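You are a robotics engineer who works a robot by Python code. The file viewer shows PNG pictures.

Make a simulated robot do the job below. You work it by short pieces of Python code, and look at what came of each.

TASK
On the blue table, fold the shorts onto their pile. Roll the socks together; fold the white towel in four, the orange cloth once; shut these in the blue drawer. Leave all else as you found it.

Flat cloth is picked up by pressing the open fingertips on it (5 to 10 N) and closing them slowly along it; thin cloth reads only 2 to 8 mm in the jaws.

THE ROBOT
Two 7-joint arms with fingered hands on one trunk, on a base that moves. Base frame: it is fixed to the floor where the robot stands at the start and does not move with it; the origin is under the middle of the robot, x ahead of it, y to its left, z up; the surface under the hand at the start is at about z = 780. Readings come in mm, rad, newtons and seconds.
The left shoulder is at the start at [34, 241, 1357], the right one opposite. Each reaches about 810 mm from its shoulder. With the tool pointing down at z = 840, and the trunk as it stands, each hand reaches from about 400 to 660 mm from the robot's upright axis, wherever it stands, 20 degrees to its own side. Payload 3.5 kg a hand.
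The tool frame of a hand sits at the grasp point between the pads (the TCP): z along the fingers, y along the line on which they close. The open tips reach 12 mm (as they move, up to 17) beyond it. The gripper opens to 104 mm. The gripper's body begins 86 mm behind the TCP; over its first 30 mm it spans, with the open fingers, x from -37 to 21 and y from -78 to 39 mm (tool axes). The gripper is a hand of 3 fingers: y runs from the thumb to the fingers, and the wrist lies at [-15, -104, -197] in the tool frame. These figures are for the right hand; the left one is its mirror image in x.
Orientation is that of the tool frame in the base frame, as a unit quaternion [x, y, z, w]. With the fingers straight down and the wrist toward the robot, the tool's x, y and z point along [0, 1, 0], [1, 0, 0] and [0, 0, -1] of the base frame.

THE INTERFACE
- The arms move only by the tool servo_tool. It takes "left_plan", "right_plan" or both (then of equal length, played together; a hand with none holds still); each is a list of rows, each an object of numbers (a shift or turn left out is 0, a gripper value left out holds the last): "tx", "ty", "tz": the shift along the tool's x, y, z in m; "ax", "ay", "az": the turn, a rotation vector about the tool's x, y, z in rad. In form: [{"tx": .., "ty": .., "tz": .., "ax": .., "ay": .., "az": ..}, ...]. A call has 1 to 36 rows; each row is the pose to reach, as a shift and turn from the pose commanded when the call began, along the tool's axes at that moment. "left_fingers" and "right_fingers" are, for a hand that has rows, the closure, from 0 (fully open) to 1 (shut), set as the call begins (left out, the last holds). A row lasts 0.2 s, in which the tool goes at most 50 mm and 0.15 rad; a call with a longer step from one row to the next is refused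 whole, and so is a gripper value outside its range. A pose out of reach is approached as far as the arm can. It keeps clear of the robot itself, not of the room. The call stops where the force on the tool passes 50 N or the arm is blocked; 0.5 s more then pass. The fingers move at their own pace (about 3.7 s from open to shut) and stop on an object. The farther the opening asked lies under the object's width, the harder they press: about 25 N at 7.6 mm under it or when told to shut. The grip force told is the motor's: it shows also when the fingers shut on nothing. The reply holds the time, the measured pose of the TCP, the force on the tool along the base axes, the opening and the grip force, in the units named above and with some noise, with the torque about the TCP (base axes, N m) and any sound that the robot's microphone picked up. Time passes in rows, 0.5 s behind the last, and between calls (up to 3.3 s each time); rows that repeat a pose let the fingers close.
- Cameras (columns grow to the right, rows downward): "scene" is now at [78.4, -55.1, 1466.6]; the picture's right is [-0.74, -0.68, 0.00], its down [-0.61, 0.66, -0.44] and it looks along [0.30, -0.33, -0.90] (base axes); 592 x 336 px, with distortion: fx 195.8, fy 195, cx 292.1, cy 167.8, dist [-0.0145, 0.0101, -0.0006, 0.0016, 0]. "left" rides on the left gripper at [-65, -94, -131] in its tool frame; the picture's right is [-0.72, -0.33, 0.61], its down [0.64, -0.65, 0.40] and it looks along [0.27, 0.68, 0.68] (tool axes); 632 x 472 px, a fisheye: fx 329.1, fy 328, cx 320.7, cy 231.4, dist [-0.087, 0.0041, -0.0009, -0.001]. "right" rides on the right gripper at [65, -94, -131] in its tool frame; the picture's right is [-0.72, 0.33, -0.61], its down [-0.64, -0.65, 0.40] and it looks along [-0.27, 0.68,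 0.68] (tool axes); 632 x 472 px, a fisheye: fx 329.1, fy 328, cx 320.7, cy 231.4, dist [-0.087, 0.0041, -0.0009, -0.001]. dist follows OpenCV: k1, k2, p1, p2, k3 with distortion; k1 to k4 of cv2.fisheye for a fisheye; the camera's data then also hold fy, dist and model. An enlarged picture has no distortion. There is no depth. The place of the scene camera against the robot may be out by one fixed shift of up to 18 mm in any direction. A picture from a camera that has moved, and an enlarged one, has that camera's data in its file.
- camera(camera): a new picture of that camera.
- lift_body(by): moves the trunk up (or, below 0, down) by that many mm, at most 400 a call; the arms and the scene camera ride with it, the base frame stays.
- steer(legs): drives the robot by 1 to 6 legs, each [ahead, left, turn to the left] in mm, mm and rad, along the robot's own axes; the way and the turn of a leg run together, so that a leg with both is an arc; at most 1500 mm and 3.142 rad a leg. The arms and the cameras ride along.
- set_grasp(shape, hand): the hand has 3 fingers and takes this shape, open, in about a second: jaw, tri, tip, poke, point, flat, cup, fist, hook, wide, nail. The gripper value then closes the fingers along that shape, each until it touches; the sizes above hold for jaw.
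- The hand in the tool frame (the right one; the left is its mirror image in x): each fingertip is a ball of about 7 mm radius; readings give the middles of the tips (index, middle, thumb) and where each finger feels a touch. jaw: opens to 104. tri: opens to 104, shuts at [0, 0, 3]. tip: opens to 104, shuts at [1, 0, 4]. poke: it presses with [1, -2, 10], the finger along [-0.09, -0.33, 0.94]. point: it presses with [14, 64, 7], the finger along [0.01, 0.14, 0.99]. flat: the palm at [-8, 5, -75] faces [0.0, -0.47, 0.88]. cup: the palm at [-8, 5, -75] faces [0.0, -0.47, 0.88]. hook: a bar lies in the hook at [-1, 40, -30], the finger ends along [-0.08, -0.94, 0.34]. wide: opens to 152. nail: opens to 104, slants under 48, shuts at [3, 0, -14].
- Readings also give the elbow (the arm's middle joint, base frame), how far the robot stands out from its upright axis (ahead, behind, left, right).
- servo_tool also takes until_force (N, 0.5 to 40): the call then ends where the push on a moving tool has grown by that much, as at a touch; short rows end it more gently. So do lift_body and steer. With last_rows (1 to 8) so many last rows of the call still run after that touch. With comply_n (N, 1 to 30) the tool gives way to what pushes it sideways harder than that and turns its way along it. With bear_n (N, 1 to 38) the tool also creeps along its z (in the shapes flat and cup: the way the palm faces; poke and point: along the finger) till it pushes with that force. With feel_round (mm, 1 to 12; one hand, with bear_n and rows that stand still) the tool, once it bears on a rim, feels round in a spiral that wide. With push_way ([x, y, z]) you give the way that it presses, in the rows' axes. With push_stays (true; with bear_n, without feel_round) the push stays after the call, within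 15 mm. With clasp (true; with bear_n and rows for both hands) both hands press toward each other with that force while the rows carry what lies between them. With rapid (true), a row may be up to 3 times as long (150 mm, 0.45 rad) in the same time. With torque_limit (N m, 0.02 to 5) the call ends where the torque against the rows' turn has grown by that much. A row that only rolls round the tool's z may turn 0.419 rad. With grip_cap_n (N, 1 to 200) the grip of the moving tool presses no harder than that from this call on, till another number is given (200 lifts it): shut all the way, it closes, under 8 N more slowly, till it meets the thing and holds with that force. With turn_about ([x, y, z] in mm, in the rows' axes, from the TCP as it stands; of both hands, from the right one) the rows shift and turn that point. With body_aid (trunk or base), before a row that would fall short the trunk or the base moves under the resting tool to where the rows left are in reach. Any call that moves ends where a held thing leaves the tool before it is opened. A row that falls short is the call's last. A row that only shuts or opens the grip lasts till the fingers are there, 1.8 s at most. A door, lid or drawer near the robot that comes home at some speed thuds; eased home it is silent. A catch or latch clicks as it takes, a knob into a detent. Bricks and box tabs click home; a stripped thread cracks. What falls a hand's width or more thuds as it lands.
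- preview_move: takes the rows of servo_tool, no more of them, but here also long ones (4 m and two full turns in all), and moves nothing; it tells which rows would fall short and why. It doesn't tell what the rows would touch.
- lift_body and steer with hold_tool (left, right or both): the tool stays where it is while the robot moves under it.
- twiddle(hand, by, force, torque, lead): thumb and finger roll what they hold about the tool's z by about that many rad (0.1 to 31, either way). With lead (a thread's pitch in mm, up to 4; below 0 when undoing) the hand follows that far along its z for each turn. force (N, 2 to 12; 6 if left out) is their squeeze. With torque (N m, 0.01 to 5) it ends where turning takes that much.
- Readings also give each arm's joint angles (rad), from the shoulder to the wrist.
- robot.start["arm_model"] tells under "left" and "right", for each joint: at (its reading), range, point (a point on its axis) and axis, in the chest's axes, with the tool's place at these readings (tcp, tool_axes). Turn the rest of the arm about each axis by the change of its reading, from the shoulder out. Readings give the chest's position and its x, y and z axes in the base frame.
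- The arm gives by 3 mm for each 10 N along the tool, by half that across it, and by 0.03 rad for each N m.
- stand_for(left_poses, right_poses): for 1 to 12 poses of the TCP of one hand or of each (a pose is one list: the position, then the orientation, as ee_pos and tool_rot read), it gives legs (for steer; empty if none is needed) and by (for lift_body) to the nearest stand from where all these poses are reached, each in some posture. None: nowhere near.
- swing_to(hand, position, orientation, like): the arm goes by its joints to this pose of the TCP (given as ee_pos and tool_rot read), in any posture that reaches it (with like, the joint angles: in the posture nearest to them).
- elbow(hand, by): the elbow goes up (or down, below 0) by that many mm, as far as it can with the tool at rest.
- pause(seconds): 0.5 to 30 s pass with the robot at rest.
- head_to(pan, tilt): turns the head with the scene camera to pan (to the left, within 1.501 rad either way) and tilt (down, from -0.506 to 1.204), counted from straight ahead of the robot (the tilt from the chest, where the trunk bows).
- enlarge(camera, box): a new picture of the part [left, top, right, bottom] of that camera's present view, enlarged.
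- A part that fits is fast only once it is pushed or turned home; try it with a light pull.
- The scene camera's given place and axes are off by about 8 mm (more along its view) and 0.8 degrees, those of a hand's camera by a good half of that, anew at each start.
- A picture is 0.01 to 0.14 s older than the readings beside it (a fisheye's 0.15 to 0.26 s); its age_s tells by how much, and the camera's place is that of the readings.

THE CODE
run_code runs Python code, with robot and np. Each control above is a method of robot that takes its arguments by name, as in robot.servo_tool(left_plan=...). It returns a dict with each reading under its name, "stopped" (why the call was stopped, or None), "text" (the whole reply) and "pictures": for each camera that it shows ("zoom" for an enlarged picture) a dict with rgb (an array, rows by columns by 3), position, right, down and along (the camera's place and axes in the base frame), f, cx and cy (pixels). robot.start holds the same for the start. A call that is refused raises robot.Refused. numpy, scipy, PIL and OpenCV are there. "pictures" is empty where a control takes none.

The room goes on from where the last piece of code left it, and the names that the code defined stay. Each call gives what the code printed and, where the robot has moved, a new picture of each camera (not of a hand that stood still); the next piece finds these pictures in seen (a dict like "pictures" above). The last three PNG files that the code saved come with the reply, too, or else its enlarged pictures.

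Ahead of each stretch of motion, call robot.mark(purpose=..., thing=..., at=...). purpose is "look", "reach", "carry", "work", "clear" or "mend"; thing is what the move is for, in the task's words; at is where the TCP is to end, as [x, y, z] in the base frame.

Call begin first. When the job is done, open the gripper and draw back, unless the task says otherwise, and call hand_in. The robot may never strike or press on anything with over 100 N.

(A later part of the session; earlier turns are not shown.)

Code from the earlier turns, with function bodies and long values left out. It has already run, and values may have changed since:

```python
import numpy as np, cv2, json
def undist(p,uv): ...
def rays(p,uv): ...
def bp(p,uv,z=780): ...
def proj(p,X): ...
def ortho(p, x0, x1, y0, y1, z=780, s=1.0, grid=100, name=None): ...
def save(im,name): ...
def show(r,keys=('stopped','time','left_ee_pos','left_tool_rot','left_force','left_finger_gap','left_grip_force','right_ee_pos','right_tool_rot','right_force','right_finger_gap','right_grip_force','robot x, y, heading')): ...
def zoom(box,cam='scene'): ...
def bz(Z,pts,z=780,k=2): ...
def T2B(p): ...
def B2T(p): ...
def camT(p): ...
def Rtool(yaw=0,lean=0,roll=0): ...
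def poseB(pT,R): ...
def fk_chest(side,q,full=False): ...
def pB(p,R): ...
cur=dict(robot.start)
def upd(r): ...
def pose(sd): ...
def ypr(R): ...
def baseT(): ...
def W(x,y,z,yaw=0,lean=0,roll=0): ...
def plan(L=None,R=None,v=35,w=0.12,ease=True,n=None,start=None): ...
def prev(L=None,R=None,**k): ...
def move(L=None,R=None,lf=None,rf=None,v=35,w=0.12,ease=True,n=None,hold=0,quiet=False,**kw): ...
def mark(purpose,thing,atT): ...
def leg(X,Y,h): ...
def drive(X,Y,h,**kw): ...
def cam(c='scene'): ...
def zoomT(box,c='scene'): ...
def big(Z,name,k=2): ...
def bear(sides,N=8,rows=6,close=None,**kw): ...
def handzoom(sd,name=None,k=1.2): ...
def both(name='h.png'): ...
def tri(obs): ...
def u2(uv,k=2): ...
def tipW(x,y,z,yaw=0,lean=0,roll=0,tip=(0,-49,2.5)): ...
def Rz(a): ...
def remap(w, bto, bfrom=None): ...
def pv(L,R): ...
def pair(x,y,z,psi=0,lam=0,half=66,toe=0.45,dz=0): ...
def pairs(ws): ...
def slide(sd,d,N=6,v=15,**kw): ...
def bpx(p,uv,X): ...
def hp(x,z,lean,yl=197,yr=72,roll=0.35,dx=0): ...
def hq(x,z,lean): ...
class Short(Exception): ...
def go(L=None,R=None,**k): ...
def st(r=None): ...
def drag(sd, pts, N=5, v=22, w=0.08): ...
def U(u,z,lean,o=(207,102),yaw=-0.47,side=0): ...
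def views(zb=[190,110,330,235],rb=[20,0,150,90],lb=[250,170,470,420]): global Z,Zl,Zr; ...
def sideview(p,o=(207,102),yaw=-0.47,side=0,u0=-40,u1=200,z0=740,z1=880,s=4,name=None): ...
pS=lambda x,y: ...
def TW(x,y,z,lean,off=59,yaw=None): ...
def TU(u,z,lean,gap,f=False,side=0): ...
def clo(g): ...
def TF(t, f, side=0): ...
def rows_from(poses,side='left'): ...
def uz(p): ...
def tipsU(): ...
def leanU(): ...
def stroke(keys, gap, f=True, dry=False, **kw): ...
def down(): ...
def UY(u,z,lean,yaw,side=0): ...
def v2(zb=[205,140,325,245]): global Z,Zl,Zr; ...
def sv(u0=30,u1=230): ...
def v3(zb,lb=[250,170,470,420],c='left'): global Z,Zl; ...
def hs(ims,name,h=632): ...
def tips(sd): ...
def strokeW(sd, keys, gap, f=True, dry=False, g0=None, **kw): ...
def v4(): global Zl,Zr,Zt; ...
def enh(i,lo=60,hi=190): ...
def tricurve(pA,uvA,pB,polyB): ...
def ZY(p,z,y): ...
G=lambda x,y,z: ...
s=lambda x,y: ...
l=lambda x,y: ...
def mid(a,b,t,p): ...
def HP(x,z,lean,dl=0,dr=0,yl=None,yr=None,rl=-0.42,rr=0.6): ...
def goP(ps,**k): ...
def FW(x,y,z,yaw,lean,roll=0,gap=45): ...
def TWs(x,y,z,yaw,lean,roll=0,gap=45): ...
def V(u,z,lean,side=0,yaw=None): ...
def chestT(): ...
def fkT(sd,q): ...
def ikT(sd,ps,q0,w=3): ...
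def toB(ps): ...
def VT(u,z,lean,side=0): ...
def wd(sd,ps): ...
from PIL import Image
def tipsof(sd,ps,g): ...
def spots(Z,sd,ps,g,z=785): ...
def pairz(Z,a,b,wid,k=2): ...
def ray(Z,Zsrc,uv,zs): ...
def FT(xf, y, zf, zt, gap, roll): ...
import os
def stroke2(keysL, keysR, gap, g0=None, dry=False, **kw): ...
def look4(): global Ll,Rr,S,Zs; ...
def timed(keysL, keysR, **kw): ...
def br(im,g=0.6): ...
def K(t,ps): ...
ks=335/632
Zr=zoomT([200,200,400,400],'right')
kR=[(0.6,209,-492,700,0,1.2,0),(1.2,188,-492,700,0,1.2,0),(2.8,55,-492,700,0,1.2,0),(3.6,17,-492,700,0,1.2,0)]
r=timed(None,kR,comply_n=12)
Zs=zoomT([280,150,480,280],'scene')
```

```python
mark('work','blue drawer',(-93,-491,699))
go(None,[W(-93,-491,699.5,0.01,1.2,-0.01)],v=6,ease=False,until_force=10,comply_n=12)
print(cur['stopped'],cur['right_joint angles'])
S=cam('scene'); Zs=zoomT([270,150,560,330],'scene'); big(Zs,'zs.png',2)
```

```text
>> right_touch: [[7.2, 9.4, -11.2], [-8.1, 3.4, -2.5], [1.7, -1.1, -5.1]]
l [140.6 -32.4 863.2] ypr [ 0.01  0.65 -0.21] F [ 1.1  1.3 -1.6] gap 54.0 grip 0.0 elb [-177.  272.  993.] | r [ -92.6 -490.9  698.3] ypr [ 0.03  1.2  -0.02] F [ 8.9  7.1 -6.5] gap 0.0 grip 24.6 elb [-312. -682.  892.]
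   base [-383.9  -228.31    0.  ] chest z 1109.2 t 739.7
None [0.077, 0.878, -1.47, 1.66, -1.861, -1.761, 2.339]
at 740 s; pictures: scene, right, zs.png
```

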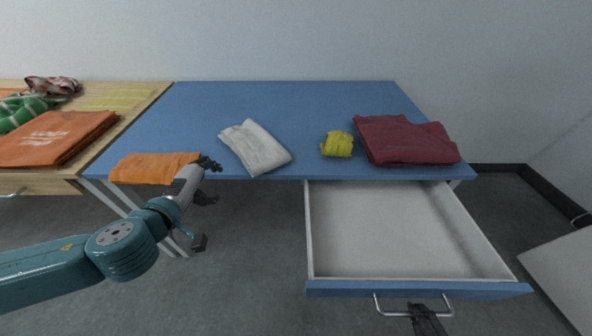

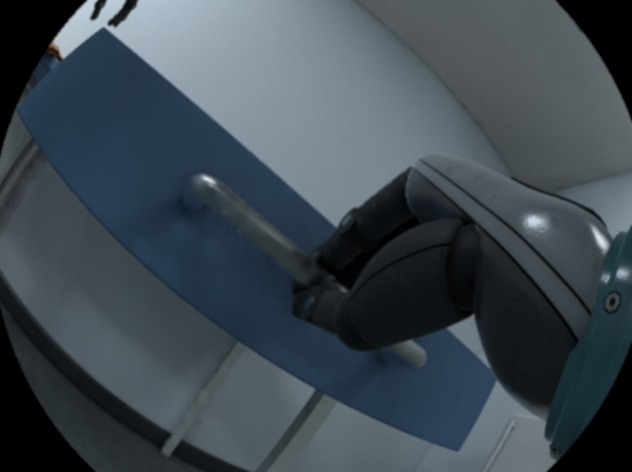

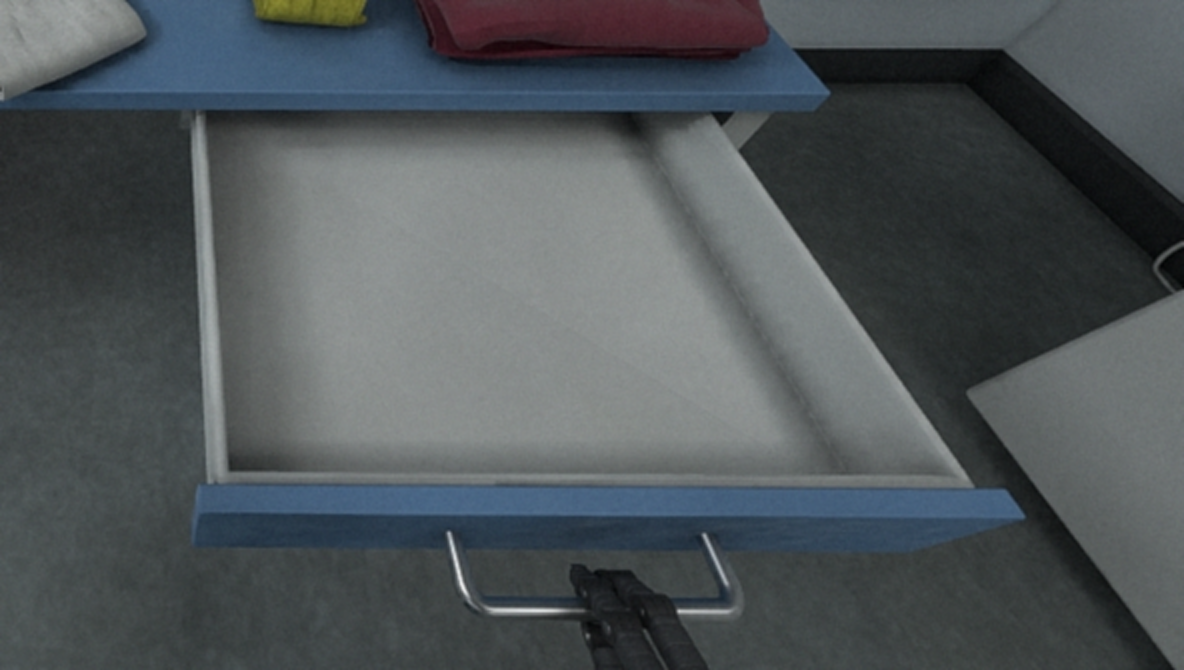

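```python
print('front top',bz(Zs,[(199,486),(1005,490),(196,514),(1024,519)],748))
for z in (735,742): print(z,'walls',bz(Zs,[(229,470),(948,476),(204,113),(712,114),(207,484),(972,487)],z))
for z in (655,665,675): print(z,'floor seam',bz(Zs,[(845,468),(650,150)],z))
Ll=cam('left')
Z1=zoomT([310,120,365,165],'scene'); Z2=zoomT([505,85,600,170],'left'); Z3=zoomT([210,110,300,185],'scene')
hs([Z1['rgb'],Z2['rgb']],'zs.png',h=600); big(Z3,'z3.png',2)
o=ortho(Z1,280,480,-480,-300,z=820,s=4,grid=20,name='ortho.png')
```

```text
front top [[ -48. -259.  748.]
 [ -50. -749.  748.]
 [ -63. -257.  748.]
 [ -66. -748.  748.]]
735 walls [[ -36. -280.  735.]
 [ -39. -733.  735.]
 [ 260. -280.  735.]
 [ 259. -747.  735.]
 [ -44. -265.  735.]
 [ -46. -743.  735.]]
742 walls [[ -38. -279.  742.]
 [ -41. -726.  742.]
 [ 254. -279.  742.]
 [ 253. -740.  742.]
 [ -46. -265.  742.]
 [ -47. -736.  742.]]
655 floor seam [[ -14. -741.  655.]
 [ 279. -740.  655.]]
665 floor seam [[ -16. -733.  665.]
 [ 272. -731.  665.]]
675 floor seam [[ -19. -724.  675.]
 [ 264. -722.  675.]]
at 740 s; pictures: zs.png, z3.png, ortho.png
```

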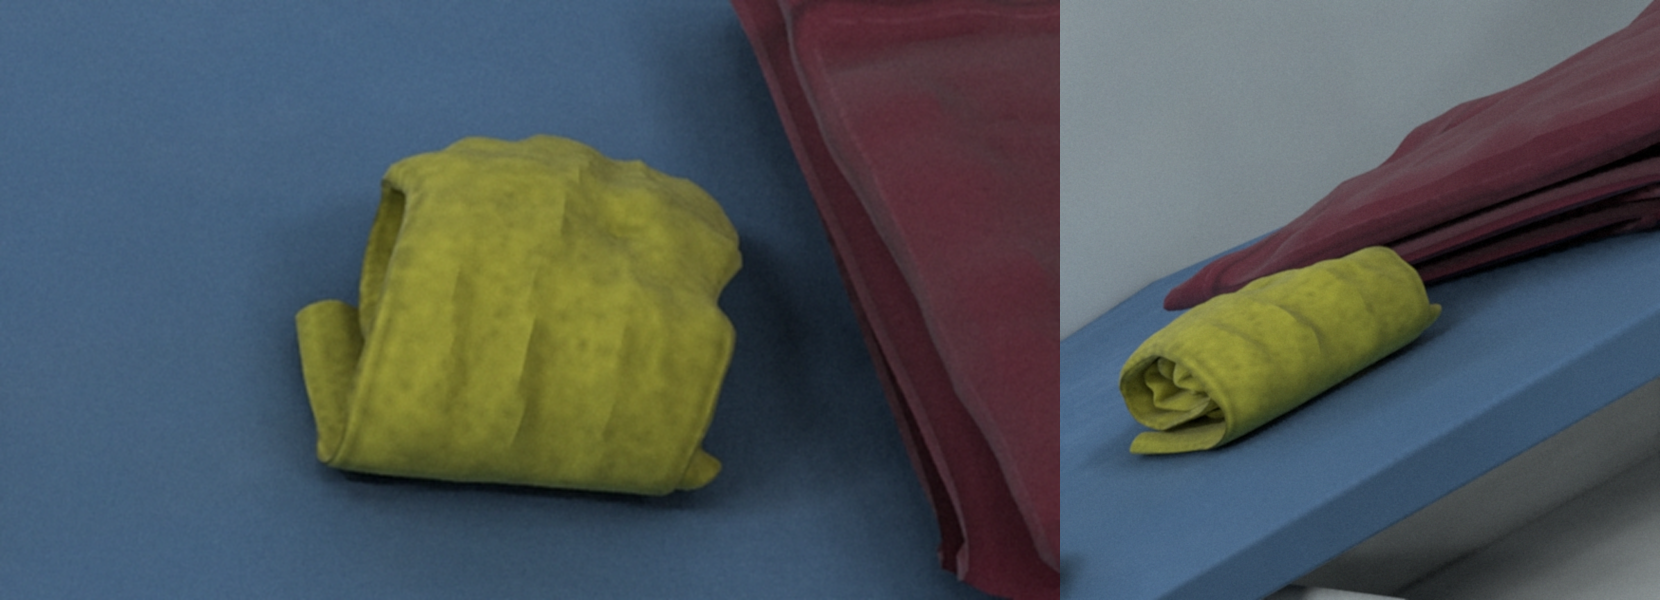

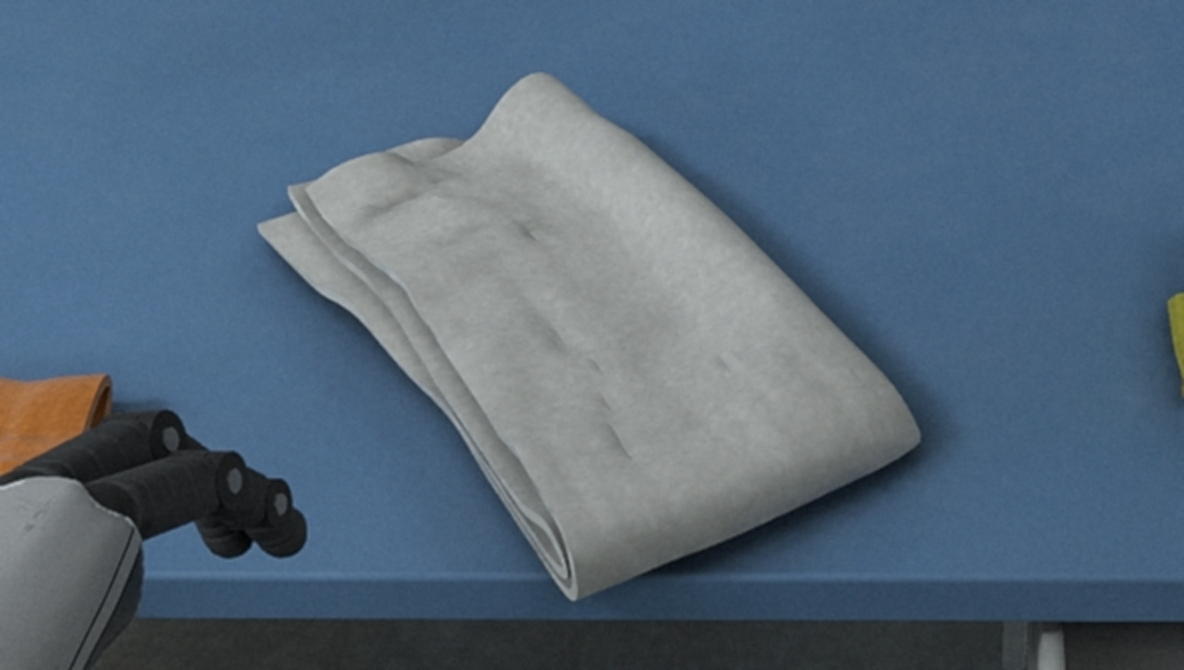

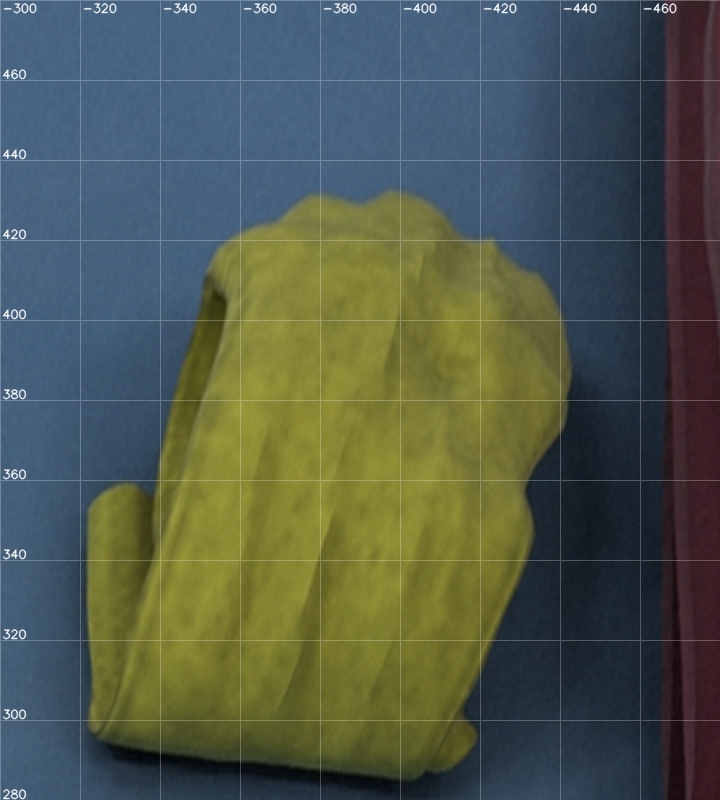

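```python
mark('work','blue drawer',(-128,-489,697))
r=move(None,[W(-128,-489.5,697.5,0.02,1.2,-0.015)],v=6,ease=False,until_force=8,comply_n=12) if 'every row' in str(pv(None,[W(-128,-489.5,697.5,0.02,1.2,-0.015)]) or 'every row') else None
print(cur['stopped'],cur['right_joint angles'],cur['stands out'])
```

```text
>> right_touch: [[7.1, 8.6, -11.1], [-7.7, 3.0, -2.9], [1.4, -1.4, -4.9]]
l [140.4 -32.5 863.3] ypr [ 0.01  0.65 -0.21] F [ 1.1  1.3 -1.7] gap 54.0 grip 0.0 elb [-177.  272.  993.] | r [-127.4 -490.4  698.1] ypr [ 0.    1.21 -0.01] F [ 8.8  5.1 -4. ] gap 0.0 grip 25.0 elb [-326. -677.  890.]
   base [-383.9  -228.31    0.  ] chest z 1109.2 t 741.5
None [0.012, 0.857, -1.487, 1.627, -1.911, -1.84, 2.337] [570.0, 240.0, 560.0, 520.0]
at 742 s; pictures: scene, right
```

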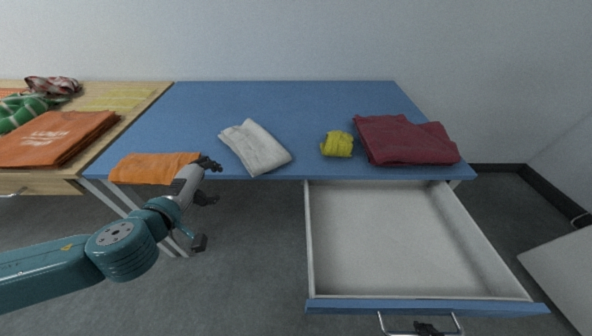

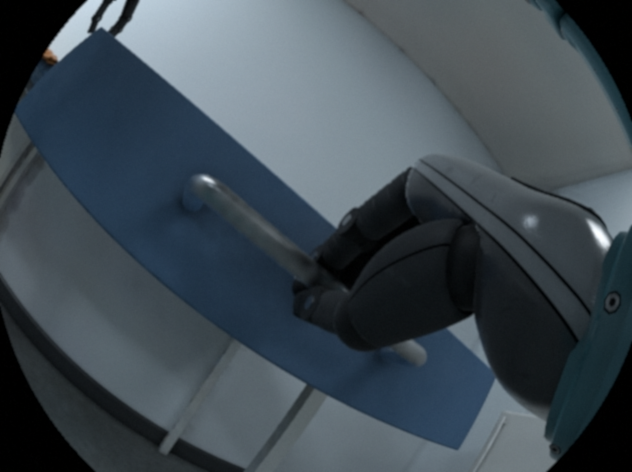

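```python
mark('clear','blue drawer',(-160,-495,770))
kR=[(1.0,-127,-490,699,0,1.2,0),(1.8,-158,-495,701,0,1.2,0.0),(2.6,-160,-505,775,0,1.17,0.03)]
PS=TWs(302,-376,815,-0.15,0.42,0.05,104); print(PS[0])
kR2=[(3.2,-90,-515,830,0,1.08,0.08),(3.8,30,-500,828,-0.02,0.93,0.1),(4.4,165,-450,850,-0.07,0.7,0.1),(5.0,290,-402,862,-0.13,0.5,0.07),(5.6,*PS[0],-0.15,0.42,0.05)]
print([wd('right',W(*k[1:])) for k in kR+kR2])
timed(None,kR+kR2,dry=True)
mark('reach','socks',tuple(PS[0]))
timed(None,kR+kR2,right_fingers=0.0)
print(cur['right_joint angles'])
Rr=cam('right'); Ll=cam('left')
Zr=zoomT([130,180,400,450],'right'); Z2=zoomT([505,70,620,185],'left'); hs([Zr['rgb'],Z2['rgb']],'zs.png',h=800)
```

```text
[ 354.83292404 -384.11633706  841.71436337]
[442, 445, 370, 290, 274, 302, 414, 490]
Traceback (most recent call last):
  File "code236", line 8, in <module>
    timed(None,kR+kR2,right_fingers=0.0)
    ~~~~~^^^^^^^^^^^^^^^^^^^^^^^^^^^^^^^
  File "code218", line 16, in timed
    r=upd(robot.servo_tool(**pl,**kw)); st(r)
          ~~~~~~~~~~~~~~~~^^^^^^^^^^^
Refused: row 21 steps farther than a row can; nothing moved
at 742 s; pictures: scene
```

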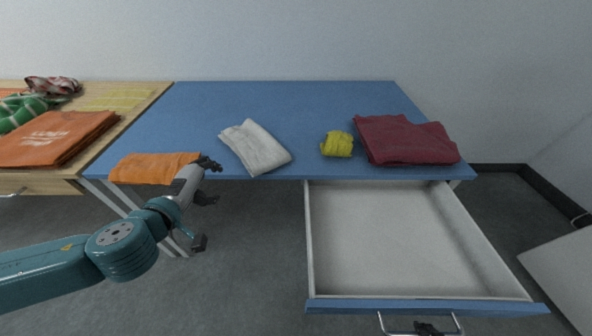

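```python
kR2=[(3.2,-100,-515,830,0,1.08,0.08),(4.0,30,-500,830,-0.02,0.93,0.1),(4.8,165,-450,850,-0.07,0.7,0.1),(5.6,290,-402,862,-0.13,0.5,0.07),(6.2,*PS[0],-0.15,0.42,0.05)]
mark('reach','socks',tuple(PS[0]))
timed(None,kR+kR2,right_fingers=0.0)
print(cur['right_joint angles'])
Rr=cam('right'); Ll=cam('left')
Zr=zoomT([130,180,400,450],'right'); Z2=zoomT([505,70,620,185],'left'); hs([Zr['rgb'],Z2['rgb']],'zs.png',h=800)
```

```text
l [139.8 -32.4 863.9] ypr [ 0.01  0.65 -0.21] F [ 1.6  1.5 -1.7] gap 54.0 grip 0.1 elb [-177.  272.  993.] | r [ 349.6 -384.4  848.7] ypr [-0.15  0.42  0.06] F [0.1 0.3 2. ] gap 97.3 grip 0.1 elb [ -43. -560.  948.]
   base [-383.9  -228.31    0.  ] chest z 1109.7 t 749.3
left [array([114.4, -33.8, 840.1]), array([169.5, -32.9, 881.7])]
right [array([ 297.8, -375.9,  822.6]), array([ 403.9, -392.2,  869. ])]
[1.155, 0.387, -0.951, 1.408, 0.07, -1.089, 1.066]
at 750 s; pictures: scene, right, zs.png
```

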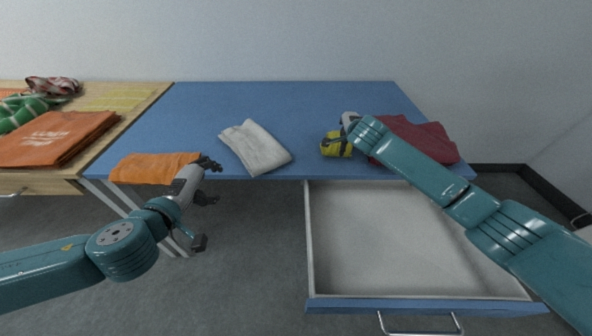

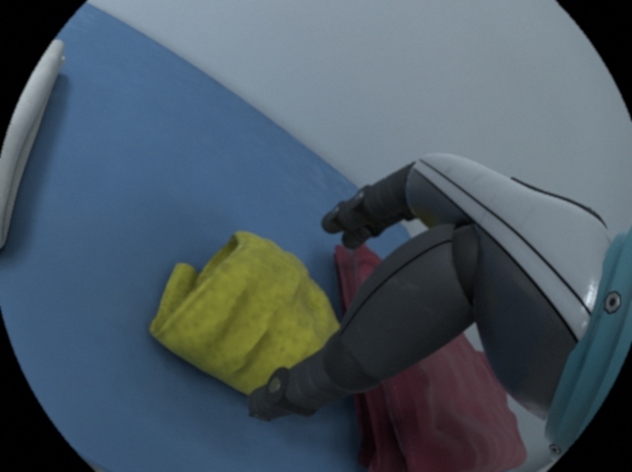

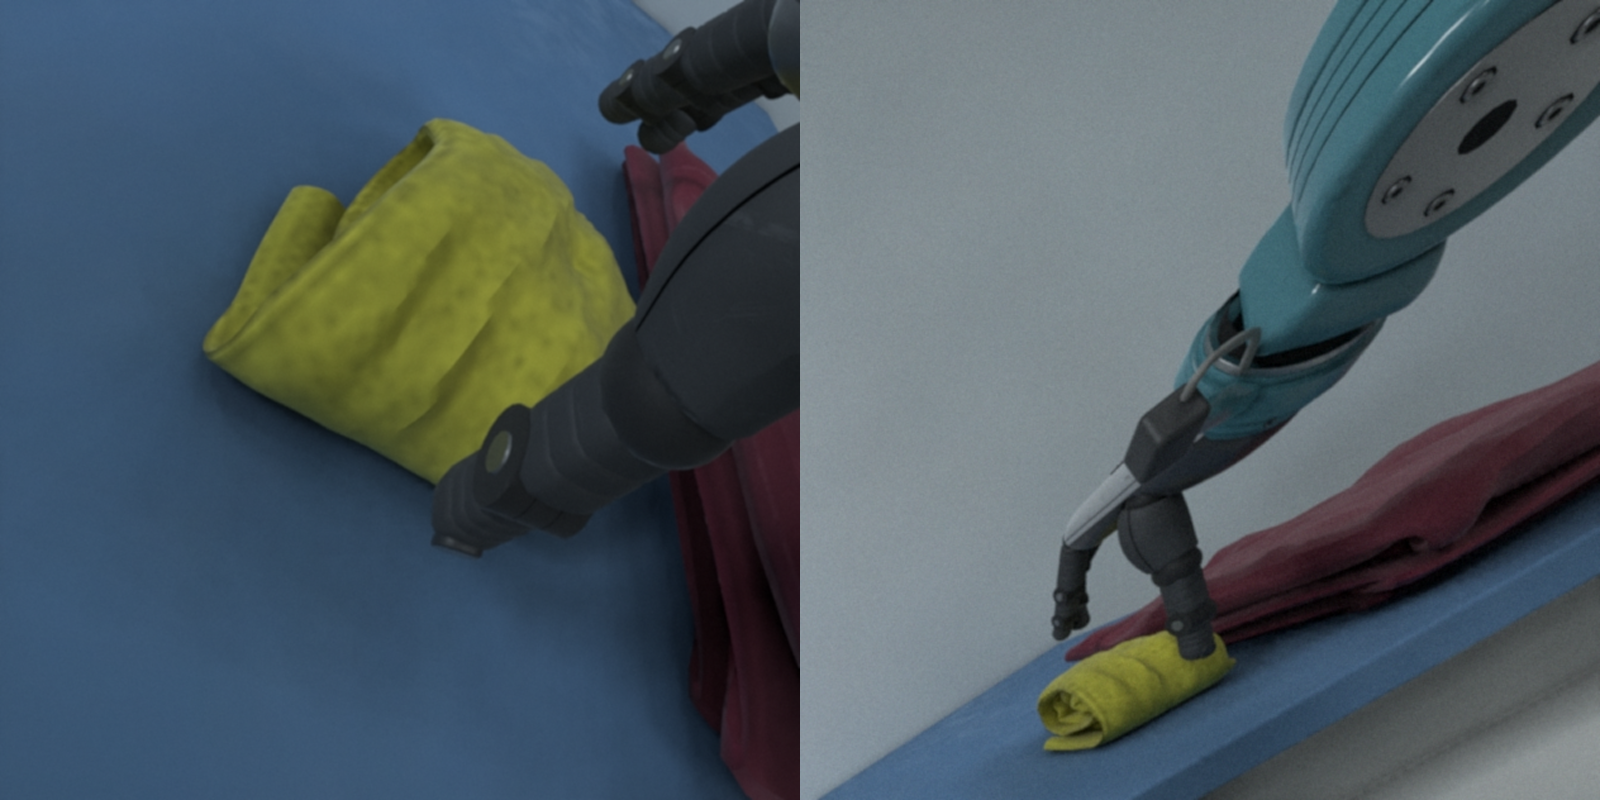

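```python
k=632/800; k1=335/600
print('rear-left',tri([(Zr,(208*k,348*k)),(Z1,(325*k1,458*k1))]),tri([(Zr,(208*k,348*k)),(Z2,((1101-800)*k,738*k))]))
print('top-front-left',tri([(Zr,(428*k,128*k)),(Z1,(388*k1,178*k1))]),tri([(Zr,(428*k,128*k)),(Z2,((1043-800)*k,703*k))]))
print('cuff',tri([(Zr,(296*k,190*k)),(Z1,(299*k1,313*k1))]))
o=ortho(Zr,280,480,-480,-300,z=790,s=3,grid=20,name='ol.png'); A=np.array(Image.open('ol.png'))
o=ortho(Zr,280,480,-480,-300,z=820,s=3,grid=20,name='ol.png'); B=np.array(Image.open('ol.png')); os.remove('ol.png')
Image.fromarray(np.hstack([A,B])).save('ortho.png')
Z2b=zoomT([535,160,570,182],'left'); big(Z2b,'zs.png',1)
print(cur['right_fingertips'])
```

```text
rear-left (array([ 299.1, -321.3,  820.2]), [2.8, 2.8]) (array([ 318.6, -322.6,  792.3]), [1.7, 1.7])
top-front-left (array([ 452.7, -357.4,  789.7]), [4.5, 4.5]) (array([ 387.8, -342.2,  826.1]), [3.0, 3.0])
cuff (array([ 297.7, -313.4,  864.1]), [0.8, 0.8])
[[6.3, 57.4, 2.9], [-11.0, 59.3, 5.2], [0.6, -58.6, 2.3]]
at 752 s; pictures: ortho.png, zs.png
```

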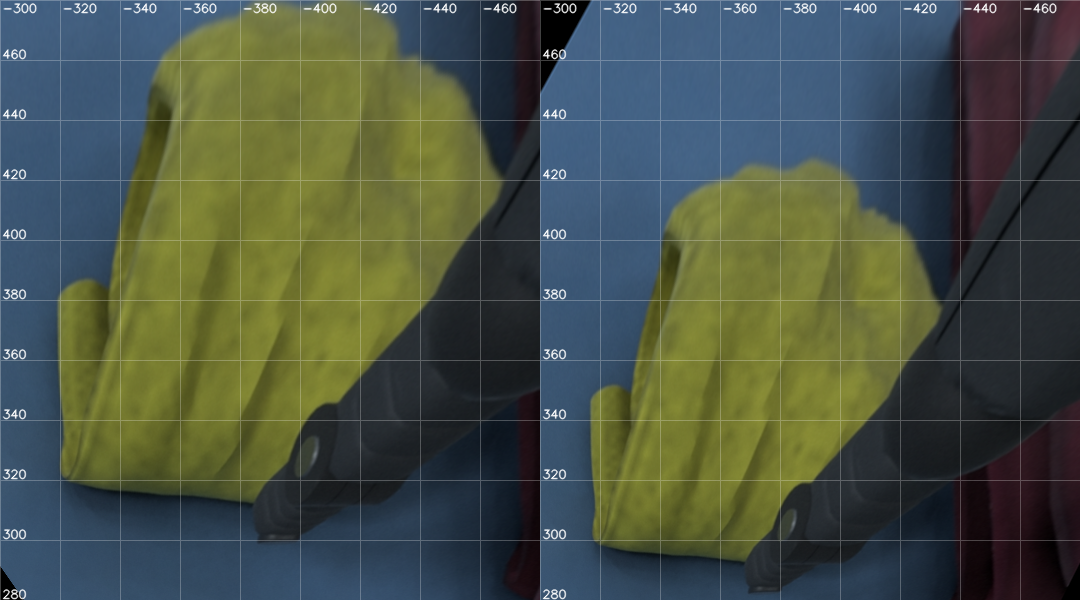

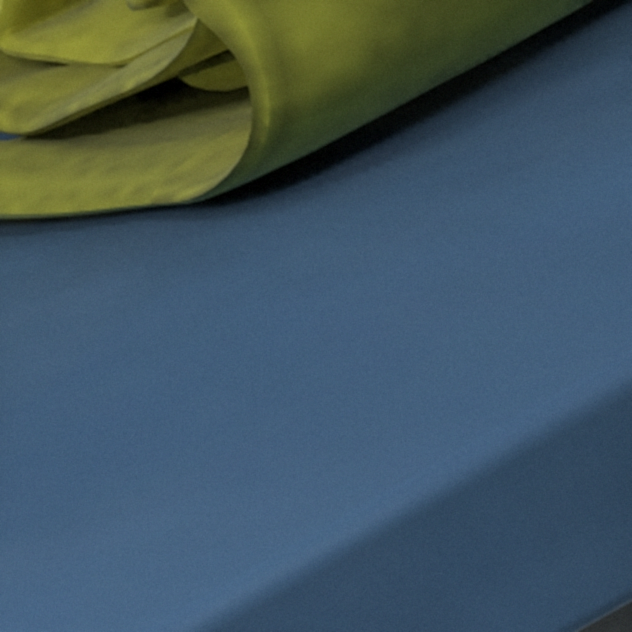

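```python
g=102
P1_=TWs(303,-368,791,-0.17,0.42,0.04,g); P2_=TWs(316,-370,789,-0.17,0.3,0.03,g); P3_=TWs(325,-371,789,-0.17,0.07,0.02,g)
print(tipsof('right',P3_,g),wd('right',P3_))
mark('reach','socks',tuple(P3_[0]))
timed(None,[K(0.8,P1_),K(1.4,P2_),K(2.2,P3_)])
Zr=zoomT([130,180,400,450],'right'); Z2=zoomT([515,115,595,185],'left'); hs([Zr['rgb'],Z2['rgb']],'zs.png',h=800)
```

```text
[array([ 440.8, -384.8,  796.4]), array([ 438. , -401.5,  795.5]), array([ 325., -371.,  789.]), array([ 291.5, -302. ,  921.1])] 571
l [139.7 -32.6 863.9] ypr [ 0.01  0.65 -0.21] F [ 1.7  1.6 -1.6] gap 54.0 grip 0.0 elb [-177.  272.  993.] | r [ 382.5 -381.5  795.6] ypr [-0.17  0.07  0.02] F [0.2 0.5 0.8] gap 97.3 grip 0.0 elb [  -0. -476. 1001.]
   base [-383.9  -228.31    0.  ] chest z 1109.5 t 755.6
left [array([114.4, -34. , 840.1]), array([169.5, -33.2, 881.7])]
right [array([ 325.1, -371. ,  789.2]), array([ 440.1, -391.3,  795.7])]
at 756 s; pictures: scene, right, zs.png
```

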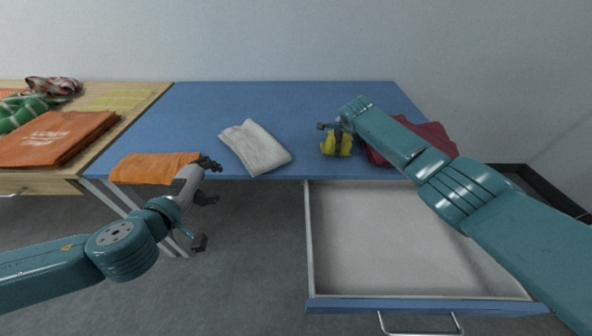

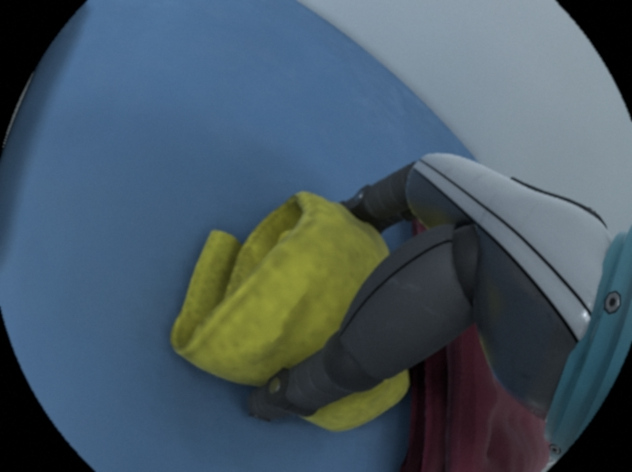

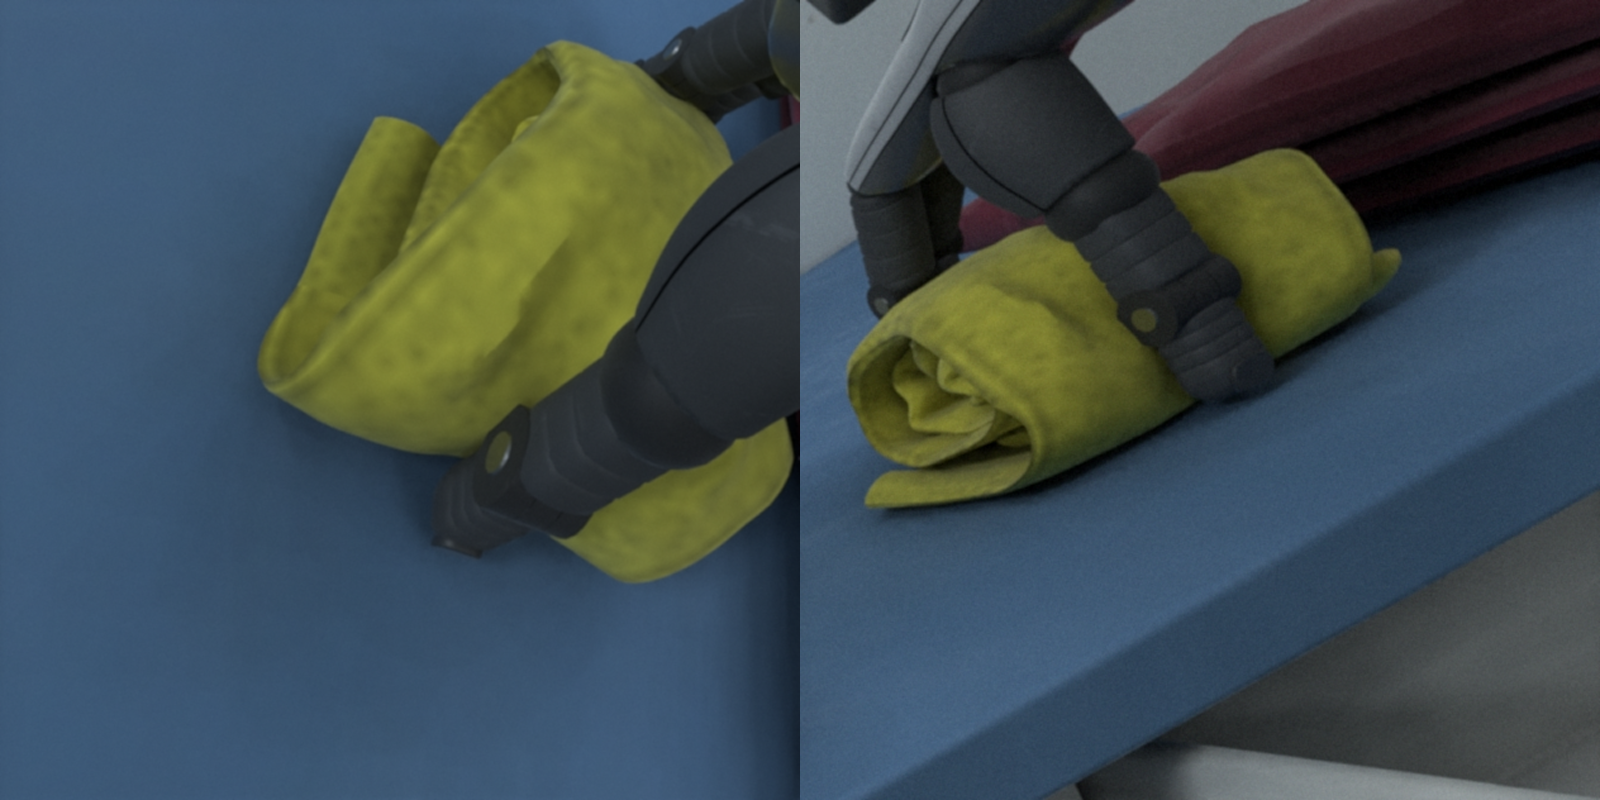

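```python
r=move(None,[W(384,-381.5,793.5,-0.17,0.07,0.02)],n=6,ease=False,hold=8,rf=clo(44),grip_cap_n=3)
print(cur['right_fingertips'],[x.round() for x in tips('right')])
Zr=zoomT([130,150,430,450],'right'); Z2=zoomT([515,115,595,185],'left'); hs([Zr['rgb'],Z2['rgb']],'zs.png',h=800)
```

```text
>> right_touch: [-, -, [2.9, -32.8, 12.1]]
l [139.6 -32.4 864. ] ypr [ 0.01  0.65 -0.21] F [ 1.7  1.6 -1.8] gap 54.0 grip 0.0 elb [-177.  272.  993.] | r [ 384.1 -381.3  794.7] ypr [-0.17  0.07  0.02] F [0.9 0.1 3.2] gap 38.0 grip 1.1 elb [   1. -472. 1003.]
   base [-383.9  -228.31    0.  ] chest z 1109.5 t 763.3
[[6.1, 25.7, 4.3], [-10.3, 25.3, 4.5], [-0.4, -28.9, 2.8]] [array([ 356., -377.,  790.]), array([ 409., -386.,  792.])]
at 763 s; pictures: scene, right, zs.png
```

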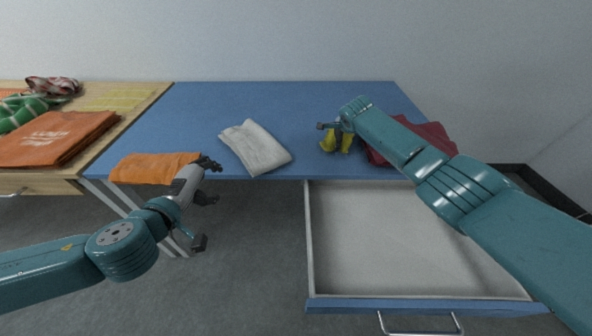

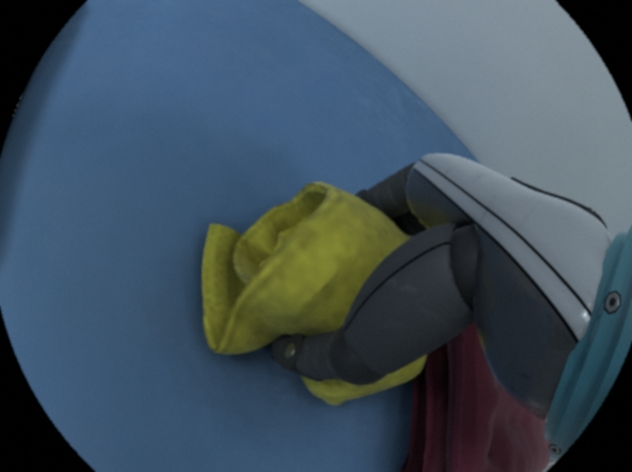

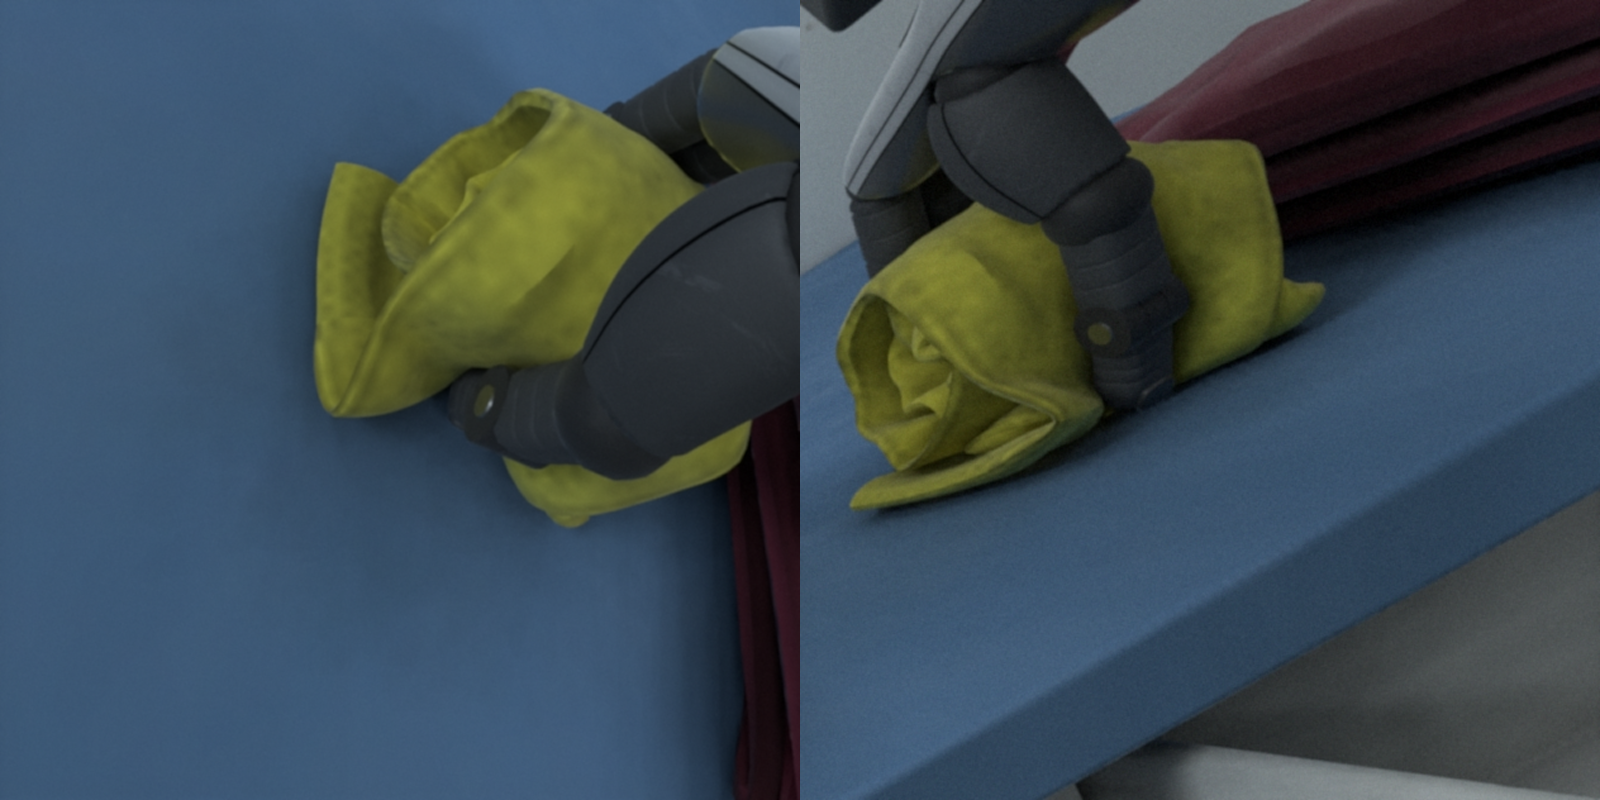

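```python
mark('carry','socks',(185,-645,770))
kR=[(0.8,384,-381.5,796,-0.17,0.07,0.02),(1.6,378,-381,845,-0.16,0.12,0.02),(2.4,290,-395,872,-0.12,0.2,0.02),(3.2,190,-490,865,-0.06,0.25,0.02),(4.0,172,-610,825,0.0,0.27,0.02),(4.8,172,-645,765,0.02,0.28,0.02)]
r=timed(None,kR,right_fingers=clo(30))
print(r['stopped'])
Zr=zoomT([130,150,430,450],'right'); Zs=zoomT([370,170,490,260],'scene'); hs([Zr['rgb'],Zs['rgb']],'zs.png',h=650)
```

```text
l [139.8 -32.4 863.9] ypr [ 0.01  0.65 -0.21] F [ 1.2  1.7 -1.5] gap 54.0 grip 0.1 elb [-177.  272.  993.] | r [ 171.7 -645.3  764.9] ypr [0.02 0.28 0.01] F [0.9 1.1 1.1] gap 22.0 grip 0.5 elb [-230. -755. 1021.]
   base [-383.9  -228.31    0.  ] chest z 1109.6 t 769.3
left [array([114.4, -33.8, 840.1]), array([169.5, -32.9, 881.7])]
right [array([ 151.9, -645.1,  756.3]), array([ 188.7, -645. ,  765.6])]
None
at 770 s; pictures: scene, right, zs.png
```

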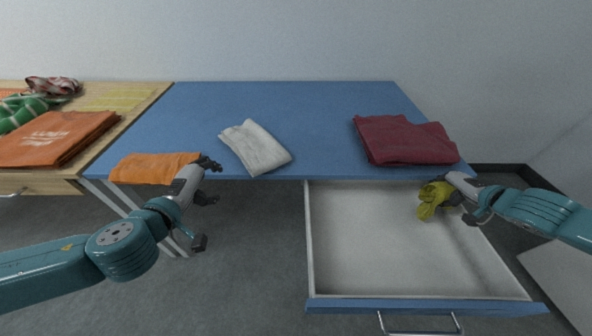

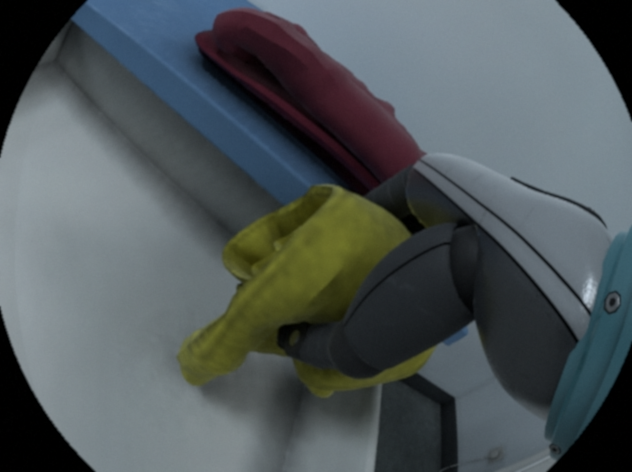

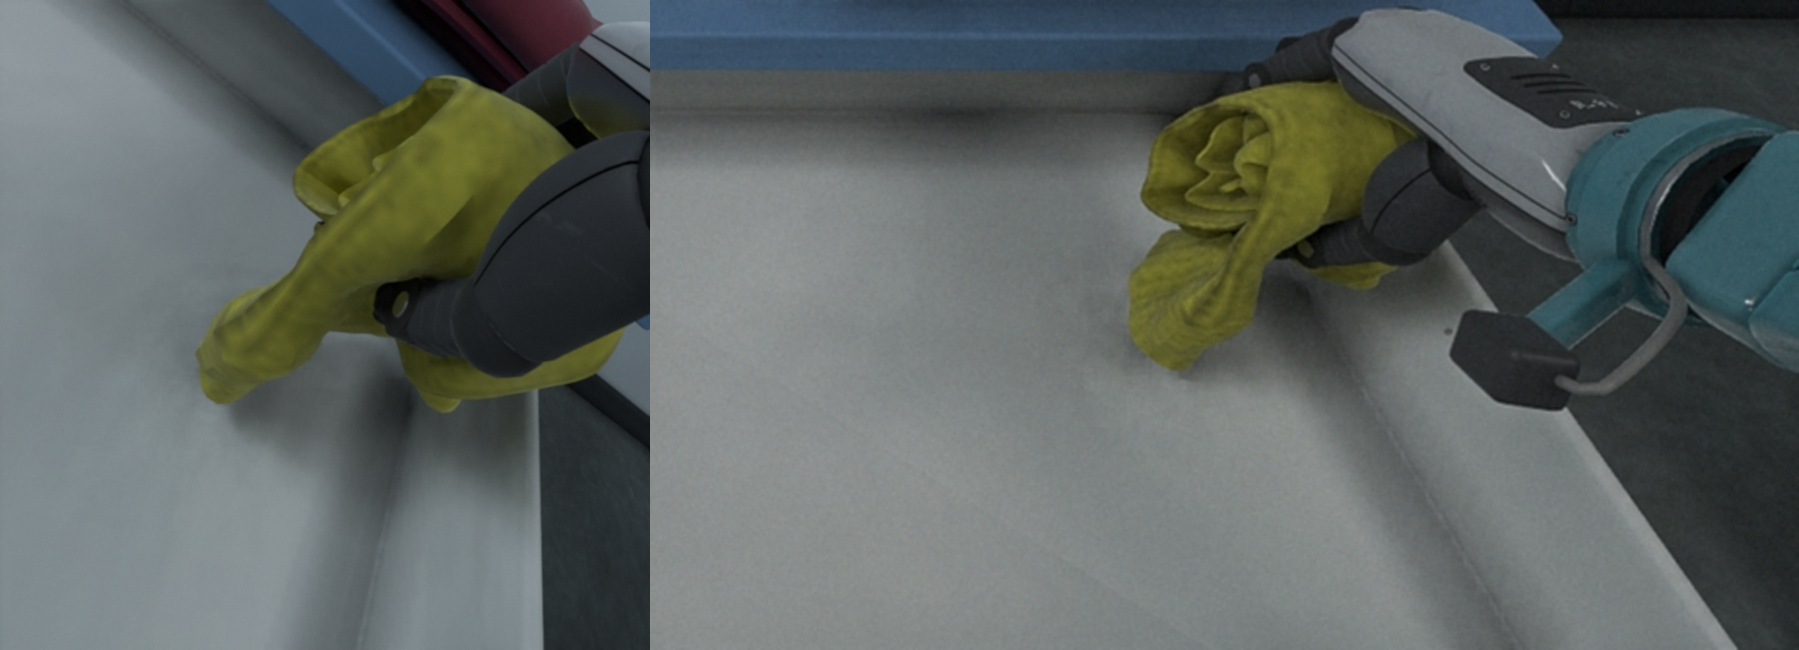

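```python
mark('carry','socks',(132,-645,685))
kR=[(0.8,171,-645,722,0.02,0.26,0.01),(1.6,148,-645,697,0.02,0.2,0.01),(2.2,132,-645,685,0.02,0.14,0.01)]
r=timed(None,kR)
print(r['stopped'],[l for l in cur['text'].split('\n') if 'touch' in l])
Zr=zoomT([130,150,430,450],'right'); Zs=zoomT([380,190,480,265],'scene'); hs([Zr['rgb'],Zs['rgb']],'zs.png',h=650)
```

```text
l [139.6 -32.2 863.9] ypr [ 0.01  0.65 -0.21] F [ 1.2  1.7 -1.6] gap 54.0 grip 0.0 elb [-177.  272.  993.] | r [ 133.1 -644.   686.9] ypr [0.02 0.14 0.01] F [2.5 0.8 4.6] gap 22.4 grip 0.7 elb [-231. -746.  997.]
   base [-383.9  -228.31    0.  ] chest z 1109.7 t 773.1
left [array([114.2, -33.5, 840.1]), array([169.3, -32.7, 881.7])]
right [array([ 112.3, -643.9,  681.1]), array([ 150.1, -643.5,  685.3])]
None []
at 773 s; pictures: scene, right, zs.png
```

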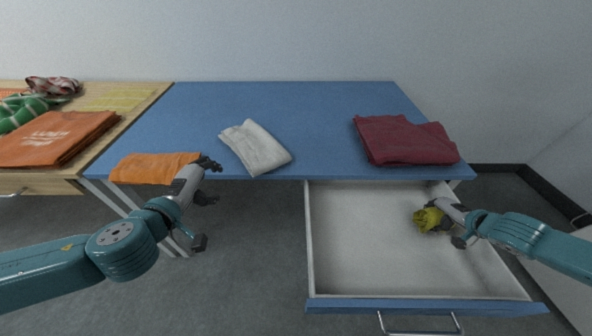

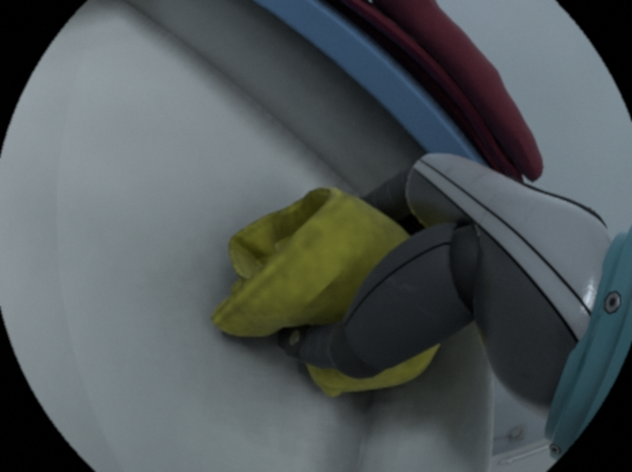

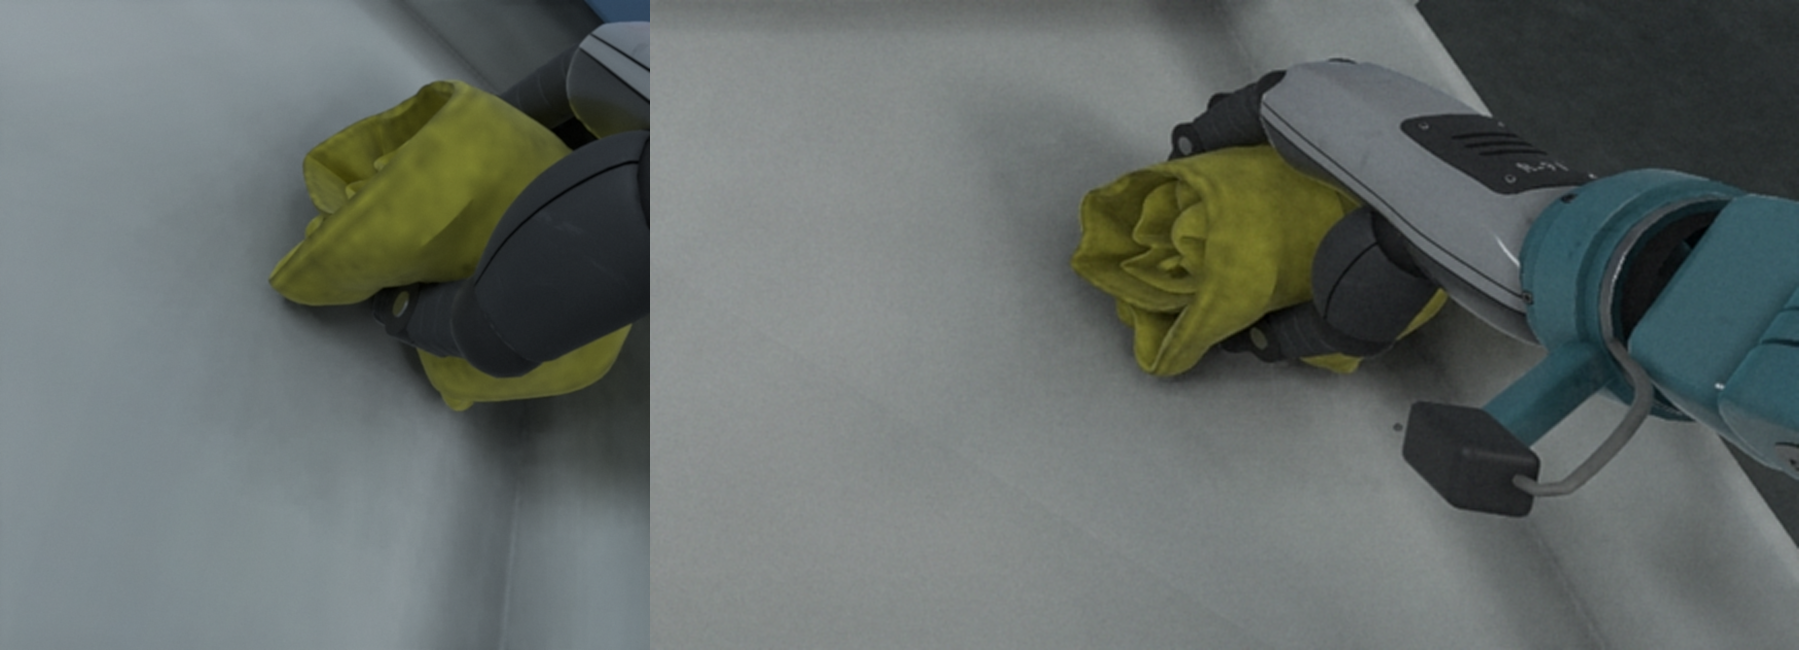

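```python
mark('clear','socks',(148,-640,790))
kR=[(0.6,138,-644,691,0.02,0.12,0.01),(1.6,147,-644,693,0.02,0.08,0.01),(2.8,148,-644,696,0.02,0.06,0.01),(3.6,147,-644,755,0.02,0.1,0.01),(4.2,146,-636,795,0.02,0.2,0.02)]
r=timed(None,kR,right_fingers=0.0,grip_cap_n=200)
print(r['stopped'])
Zr=zoomT([130,200,400,470],'right'); Zs=zoomT([380,190,480,265],'scene'); hs([Zr['rgb'],Zs['rgb']],'zs.png',h=650)
```

```text
l [139.9 -32.4 863.8] ypr [ 0.01  0.65 -0.21] F [ 0.9  1.5 -1.6] gap 54.0 grip 0.1 elb [-177.  272.  993.] | r [ 145.6 -636.3  793. ] ypr [0.02 0.2  0.01] F [ 1.1 -0.2  0.3] gap 98.0 grip 0.1 elb [-238. -764. 1056.]
   base [-383.9  -228.31    0.  ] chest z 1109.2 t 777.7
left [array([114.5, -33.7, 840. ]), array([169.6, -32.9, 881.6])]
right [array([  87.8, -637.1,  779.6]), array([ 203.8, -635.2,  800.4])]
None
at 778 s; pictures: scene, right, zs.png
```

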